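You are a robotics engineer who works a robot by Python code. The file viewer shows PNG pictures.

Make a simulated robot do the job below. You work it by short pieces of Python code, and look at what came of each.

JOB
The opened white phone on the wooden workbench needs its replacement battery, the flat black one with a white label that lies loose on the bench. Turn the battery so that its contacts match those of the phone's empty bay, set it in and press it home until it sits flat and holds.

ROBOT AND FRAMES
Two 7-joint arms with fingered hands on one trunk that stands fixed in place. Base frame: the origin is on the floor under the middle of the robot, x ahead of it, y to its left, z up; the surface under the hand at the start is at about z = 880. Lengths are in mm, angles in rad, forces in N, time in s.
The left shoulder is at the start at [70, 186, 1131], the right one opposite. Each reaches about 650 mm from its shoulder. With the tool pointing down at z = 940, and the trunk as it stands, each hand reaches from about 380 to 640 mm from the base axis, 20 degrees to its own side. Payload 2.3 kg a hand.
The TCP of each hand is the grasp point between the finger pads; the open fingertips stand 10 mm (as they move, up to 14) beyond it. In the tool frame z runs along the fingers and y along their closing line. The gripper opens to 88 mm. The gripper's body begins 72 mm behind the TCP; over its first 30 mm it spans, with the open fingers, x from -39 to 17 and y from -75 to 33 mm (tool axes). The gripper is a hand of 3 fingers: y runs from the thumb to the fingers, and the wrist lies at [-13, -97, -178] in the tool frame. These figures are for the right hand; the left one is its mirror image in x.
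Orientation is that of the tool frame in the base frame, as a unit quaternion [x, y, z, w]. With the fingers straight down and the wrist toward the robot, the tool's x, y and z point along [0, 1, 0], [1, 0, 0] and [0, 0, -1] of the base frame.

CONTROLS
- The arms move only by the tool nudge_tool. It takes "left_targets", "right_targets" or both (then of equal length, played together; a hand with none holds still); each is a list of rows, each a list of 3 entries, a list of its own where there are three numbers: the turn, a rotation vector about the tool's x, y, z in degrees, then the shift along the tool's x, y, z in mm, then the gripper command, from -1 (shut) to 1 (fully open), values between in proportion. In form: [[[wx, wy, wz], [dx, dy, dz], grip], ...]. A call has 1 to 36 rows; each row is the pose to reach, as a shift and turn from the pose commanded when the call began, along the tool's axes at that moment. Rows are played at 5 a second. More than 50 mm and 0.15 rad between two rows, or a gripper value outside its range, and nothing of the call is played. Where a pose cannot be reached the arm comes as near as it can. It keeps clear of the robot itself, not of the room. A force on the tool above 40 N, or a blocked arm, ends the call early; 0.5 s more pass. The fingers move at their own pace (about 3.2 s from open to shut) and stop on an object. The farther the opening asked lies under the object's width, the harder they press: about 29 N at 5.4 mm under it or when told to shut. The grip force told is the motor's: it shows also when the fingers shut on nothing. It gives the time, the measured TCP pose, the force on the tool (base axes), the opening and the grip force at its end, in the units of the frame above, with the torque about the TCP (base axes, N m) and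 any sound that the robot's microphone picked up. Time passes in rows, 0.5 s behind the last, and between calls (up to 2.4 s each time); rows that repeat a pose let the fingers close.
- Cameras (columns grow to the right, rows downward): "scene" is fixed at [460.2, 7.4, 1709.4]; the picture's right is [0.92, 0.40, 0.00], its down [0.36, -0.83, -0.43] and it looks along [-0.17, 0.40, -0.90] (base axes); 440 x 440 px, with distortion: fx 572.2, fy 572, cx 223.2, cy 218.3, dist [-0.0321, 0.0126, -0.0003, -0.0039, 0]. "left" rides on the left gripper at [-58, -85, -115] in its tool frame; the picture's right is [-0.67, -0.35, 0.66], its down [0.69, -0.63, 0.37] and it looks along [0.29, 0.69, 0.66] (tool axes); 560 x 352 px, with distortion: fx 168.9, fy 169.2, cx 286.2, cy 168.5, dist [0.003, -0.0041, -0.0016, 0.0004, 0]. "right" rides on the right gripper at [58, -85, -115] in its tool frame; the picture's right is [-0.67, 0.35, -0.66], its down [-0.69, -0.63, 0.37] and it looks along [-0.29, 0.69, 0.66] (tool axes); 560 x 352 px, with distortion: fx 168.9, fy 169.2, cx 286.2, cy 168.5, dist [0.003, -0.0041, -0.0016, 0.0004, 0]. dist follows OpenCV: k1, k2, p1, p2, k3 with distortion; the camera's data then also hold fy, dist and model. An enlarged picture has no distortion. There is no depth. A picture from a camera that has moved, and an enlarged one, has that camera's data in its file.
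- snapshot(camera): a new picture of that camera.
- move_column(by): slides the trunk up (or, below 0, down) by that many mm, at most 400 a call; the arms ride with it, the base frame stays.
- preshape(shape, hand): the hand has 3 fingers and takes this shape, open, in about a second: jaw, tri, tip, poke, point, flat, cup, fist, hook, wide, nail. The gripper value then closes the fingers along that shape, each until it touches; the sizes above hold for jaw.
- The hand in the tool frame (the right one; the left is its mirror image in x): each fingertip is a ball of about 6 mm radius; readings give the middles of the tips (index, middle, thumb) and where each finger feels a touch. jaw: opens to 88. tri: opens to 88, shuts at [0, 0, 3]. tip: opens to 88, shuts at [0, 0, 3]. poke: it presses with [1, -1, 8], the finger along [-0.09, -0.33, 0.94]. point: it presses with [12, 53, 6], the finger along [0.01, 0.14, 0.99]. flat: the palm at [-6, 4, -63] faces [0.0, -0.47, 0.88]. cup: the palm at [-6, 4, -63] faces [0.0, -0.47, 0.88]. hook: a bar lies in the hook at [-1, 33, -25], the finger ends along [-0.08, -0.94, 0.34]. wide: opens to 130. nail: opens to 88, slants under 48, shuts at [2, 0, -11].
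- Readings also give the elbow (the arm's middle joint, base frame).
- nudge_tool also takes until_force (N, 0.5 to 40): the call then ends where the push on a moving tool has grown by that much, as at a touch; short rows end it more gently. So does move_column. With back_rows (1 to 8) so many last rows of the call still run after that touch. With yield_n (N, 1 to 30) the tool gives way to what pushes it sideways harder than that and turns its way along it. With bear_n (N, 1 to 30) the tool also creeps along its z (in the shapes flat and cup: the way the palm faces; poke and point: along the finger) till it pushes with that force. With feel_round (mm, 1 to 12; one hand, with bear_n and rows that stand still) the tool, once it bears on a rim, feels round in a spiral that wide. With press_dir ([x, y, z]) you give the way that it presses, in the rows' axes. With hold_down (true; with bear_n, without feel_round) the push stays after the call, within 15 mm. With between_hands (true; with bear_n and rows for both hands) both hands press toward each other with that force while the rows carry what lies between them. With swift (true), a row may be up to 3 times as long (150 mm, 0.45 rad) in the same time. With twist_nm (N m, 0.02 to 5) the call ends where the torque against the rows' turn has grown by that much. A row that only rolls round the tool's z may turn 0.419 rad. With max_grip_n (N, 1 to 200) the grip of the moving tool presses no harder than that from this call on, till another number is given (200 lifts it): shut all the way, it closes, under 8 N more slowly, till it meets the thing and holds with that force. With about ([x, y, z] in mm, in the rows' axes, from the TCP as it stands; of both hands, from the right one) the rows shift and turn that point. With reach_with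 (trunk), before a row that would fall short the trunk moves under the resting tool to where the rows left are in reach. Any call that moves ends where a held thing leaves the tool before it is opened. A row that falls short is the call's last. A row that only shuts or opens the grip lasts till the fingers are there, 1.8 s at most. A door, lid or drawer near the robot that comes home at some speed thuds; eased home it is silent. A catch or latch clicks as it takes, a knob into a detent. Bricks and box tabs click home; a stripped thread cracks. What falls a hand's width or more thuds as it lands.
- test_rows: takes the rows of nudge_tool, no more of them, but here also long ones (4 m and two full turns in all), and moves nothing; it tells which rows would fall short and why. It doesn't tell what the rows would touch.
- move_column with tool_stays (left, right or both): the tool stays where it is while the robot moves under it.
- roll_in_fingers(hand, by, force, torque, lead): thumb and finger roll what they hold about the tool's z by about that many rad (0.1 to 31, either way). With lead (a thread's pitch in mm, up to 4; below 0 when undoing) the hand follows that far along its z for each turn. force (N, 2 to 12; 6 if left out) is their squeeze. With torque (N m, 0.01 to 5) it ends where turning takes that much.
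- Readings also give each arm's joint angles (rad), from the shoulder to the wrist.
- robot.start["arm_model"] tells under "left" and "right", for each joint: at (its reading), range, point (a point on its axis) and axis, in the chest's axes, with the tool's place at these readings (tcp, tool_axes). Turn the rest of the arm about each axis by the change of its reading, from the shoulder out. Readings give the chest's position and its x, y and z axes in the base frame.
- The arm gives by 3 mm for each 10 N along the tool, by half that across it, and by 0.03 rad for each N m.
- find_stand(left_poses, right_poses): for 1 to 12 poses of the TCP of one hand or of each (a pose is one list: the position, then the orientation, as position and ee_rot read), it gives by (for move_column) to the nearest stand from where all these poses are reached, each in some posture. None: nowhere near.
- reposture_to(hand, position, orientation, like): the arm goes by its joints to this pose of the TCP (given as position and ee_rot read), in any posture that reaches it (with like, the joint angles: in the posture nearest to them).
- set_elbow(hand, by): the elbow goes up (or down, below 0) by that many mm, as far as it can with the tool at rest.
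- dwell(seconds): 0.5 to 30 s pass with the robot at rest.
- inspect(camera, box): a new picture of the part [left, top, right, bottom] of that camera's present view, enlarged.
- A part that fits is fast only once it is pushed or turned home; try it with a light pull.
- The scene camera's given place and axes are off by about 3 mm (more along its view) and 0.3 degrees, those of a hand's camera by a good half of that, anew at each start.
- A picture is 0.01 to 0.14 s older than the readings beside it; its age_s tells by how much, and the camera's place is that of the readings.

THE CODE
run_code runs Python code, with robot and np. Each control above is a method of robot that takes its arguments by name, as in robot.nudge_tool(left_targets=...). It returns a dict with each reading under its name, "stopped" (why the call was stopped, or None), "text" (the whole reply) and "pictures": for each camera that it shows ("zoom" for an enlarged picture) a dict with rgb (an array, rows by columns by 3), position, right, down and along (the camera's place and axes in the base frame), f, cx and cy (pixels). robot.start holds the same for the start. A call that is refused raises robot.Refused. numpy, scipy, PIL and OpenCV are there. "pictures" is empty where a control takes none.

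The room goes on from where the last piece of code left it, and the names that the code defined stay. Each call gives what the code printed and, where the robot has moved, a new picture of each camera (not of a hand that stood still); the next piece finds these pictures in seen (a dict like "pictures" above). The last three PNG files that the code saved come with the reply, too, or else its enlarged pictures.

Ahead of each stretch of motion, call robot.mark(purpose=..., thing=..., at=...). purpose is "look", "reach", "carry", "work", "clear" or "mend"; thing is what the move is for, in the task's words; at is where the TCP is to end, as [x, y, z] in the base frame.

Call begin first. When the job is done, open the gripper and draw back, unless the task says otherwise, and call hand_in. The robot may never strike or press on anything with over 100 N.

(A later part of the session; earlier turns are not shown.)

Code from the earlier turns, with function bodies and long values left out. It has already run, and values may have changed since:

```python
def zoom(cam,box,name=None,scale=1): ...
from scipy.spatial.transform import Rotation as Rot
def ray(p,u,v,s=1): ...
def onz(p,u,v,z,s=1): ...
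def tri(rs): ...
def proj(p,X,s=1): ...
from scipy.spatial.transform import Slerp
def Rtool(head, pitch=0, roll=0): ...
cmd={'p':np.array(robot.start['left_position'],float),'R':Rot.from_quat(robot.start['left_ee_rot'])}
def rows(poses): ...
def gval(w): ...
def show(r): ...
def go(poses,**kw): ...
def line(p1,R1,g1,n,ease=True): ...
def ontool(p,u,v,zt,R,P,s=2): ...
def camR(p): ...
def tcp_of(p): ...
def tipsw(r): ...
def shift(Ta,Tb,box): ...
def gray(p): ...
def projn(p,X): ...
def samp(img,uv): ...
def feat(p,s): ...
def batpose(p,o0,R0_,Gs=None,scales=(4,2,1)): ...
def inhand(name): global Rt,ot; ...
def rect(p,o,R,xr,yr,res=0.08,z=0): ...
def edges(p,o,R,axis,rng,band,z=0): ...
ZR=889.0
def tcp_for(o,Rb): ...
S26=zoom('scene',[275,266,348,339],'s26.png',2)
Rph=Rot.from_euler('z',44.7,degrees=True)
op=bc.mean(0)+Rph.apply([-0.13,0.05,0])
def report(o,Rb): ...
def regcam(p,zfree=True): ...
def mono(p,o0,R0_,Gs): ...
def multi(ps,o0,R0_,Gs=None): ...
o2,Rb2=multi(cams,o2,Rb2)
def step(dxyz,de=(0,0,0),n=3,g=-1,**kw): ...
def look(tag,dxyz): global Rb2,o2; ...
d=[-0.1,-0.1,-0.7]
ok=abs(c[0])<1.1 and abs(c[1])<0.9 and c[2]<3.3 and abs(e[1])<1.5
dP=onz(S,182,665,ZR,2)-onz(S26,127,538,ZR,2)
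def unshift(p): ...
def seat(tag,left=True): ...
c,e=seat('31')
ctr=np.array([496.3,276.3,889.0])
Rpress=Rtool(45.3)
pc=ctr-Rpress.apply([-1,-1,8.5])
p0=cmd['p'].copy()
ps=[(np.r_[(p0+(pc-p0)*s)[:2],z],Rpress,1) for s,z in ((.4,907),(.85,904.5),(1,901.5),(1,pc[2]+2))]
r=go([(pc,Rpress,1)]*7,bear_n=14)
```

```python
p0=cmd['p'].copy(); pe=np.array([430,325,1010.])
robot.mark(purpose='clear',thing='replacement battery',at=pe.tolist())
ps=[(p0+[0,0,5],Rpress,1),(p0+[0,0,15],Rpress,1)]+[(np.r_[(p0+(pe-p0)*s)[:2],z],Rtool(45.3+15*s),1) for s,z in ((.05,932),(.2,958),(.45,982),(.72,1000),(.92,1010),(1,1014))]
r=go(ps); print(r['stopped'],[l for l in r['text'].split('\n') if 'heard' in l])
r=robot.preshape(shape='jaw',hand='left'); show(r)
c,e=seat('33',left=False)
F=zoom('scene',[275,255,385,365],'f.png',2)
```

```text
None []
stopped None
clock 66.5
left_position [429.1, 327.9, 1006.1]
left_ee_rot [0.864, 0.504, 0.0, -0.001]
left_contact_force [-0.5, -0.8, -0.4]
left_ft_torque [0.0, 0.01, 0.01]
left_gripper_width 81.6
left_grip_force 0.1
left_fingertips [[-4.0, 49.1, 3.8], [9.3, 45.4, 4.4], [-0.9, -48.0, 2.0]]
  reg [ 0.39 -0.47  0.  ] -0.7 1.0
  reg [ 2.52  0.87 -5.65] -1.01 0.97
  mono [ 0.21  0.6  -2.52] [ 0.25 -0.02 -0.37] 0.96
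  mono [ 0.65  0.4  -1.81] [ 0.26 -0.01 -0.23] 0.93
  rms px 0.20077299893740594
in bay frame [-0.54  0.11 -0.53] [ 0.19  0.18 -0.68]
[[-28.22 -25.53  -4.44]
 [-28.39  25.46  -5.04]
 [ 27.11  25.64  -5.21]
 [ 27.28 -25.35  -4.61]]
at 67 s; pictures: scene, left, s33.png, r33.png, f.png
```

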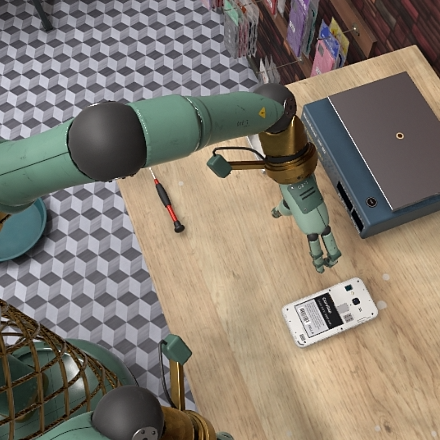

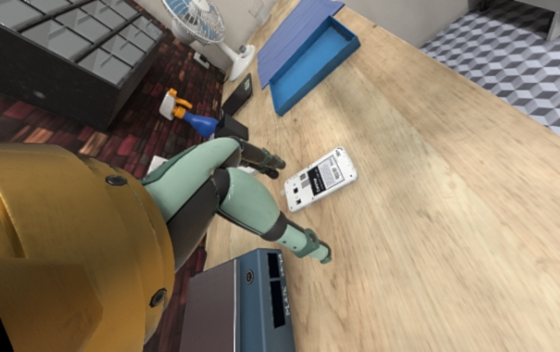

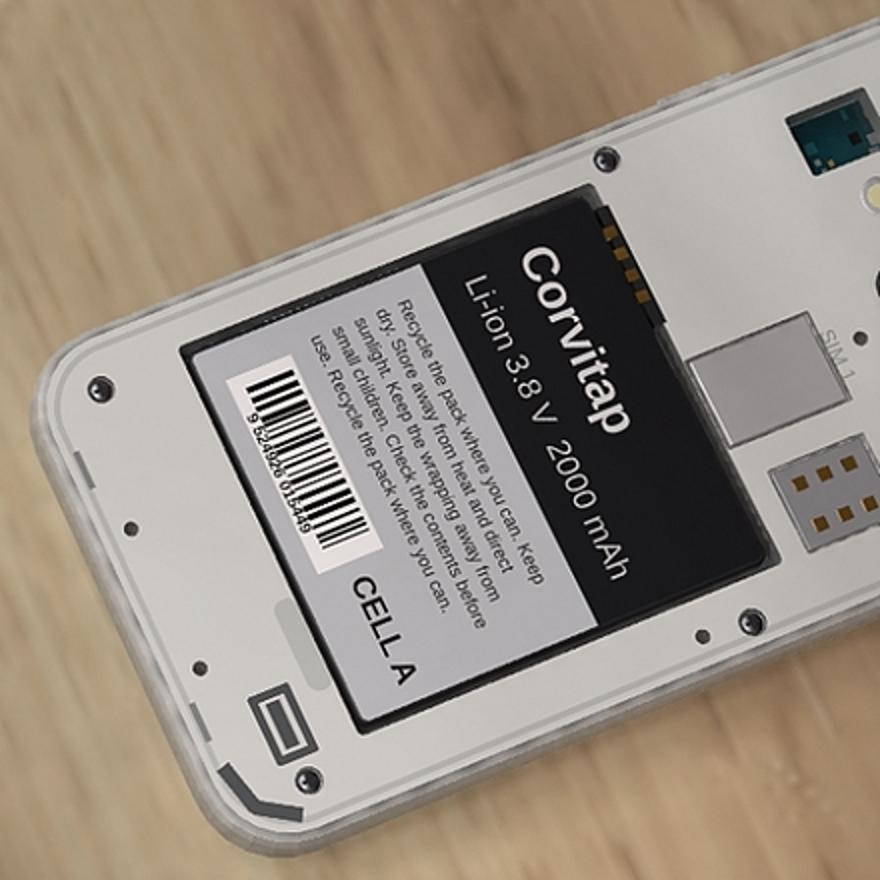

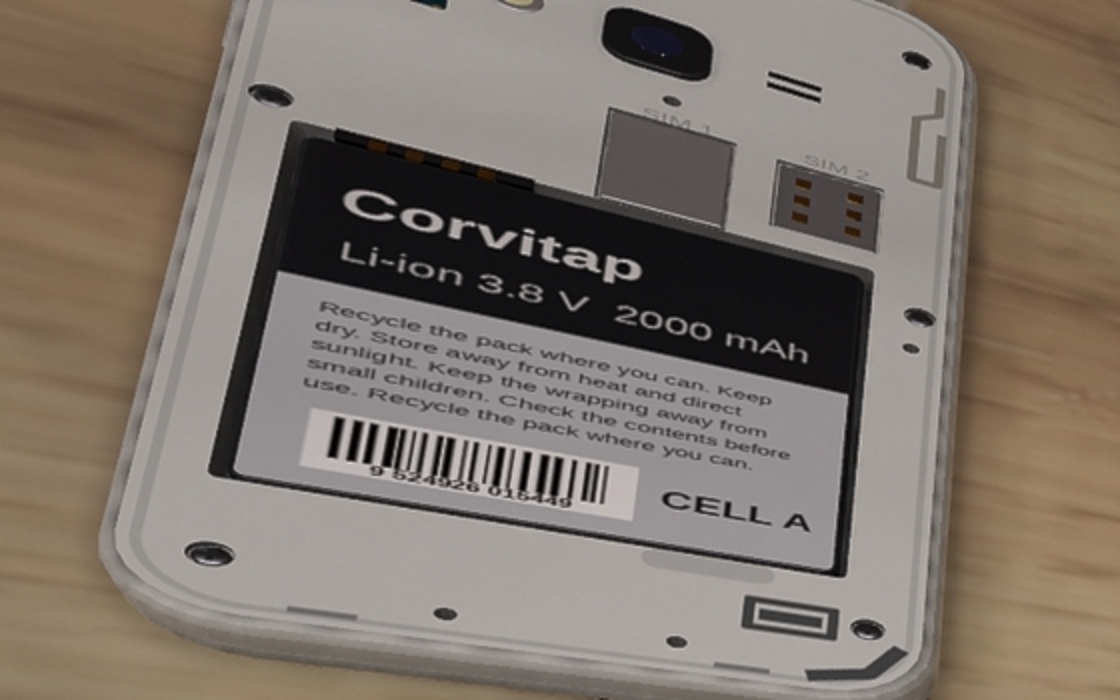

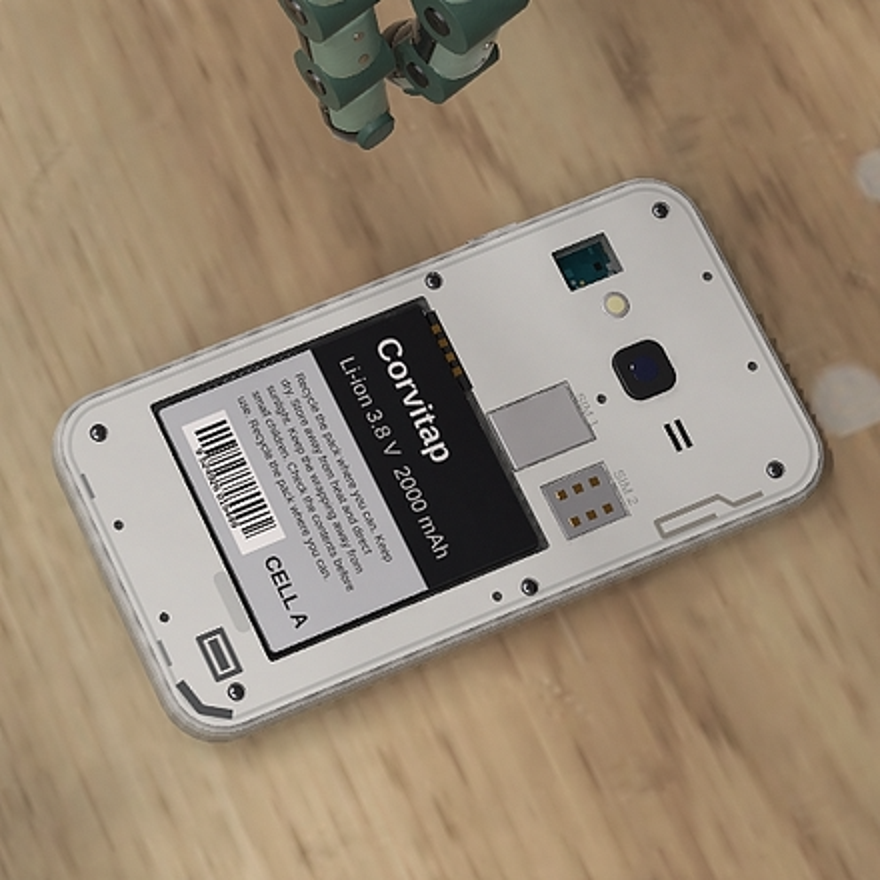

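Request:
hand_in()

```text
Handed in.
```

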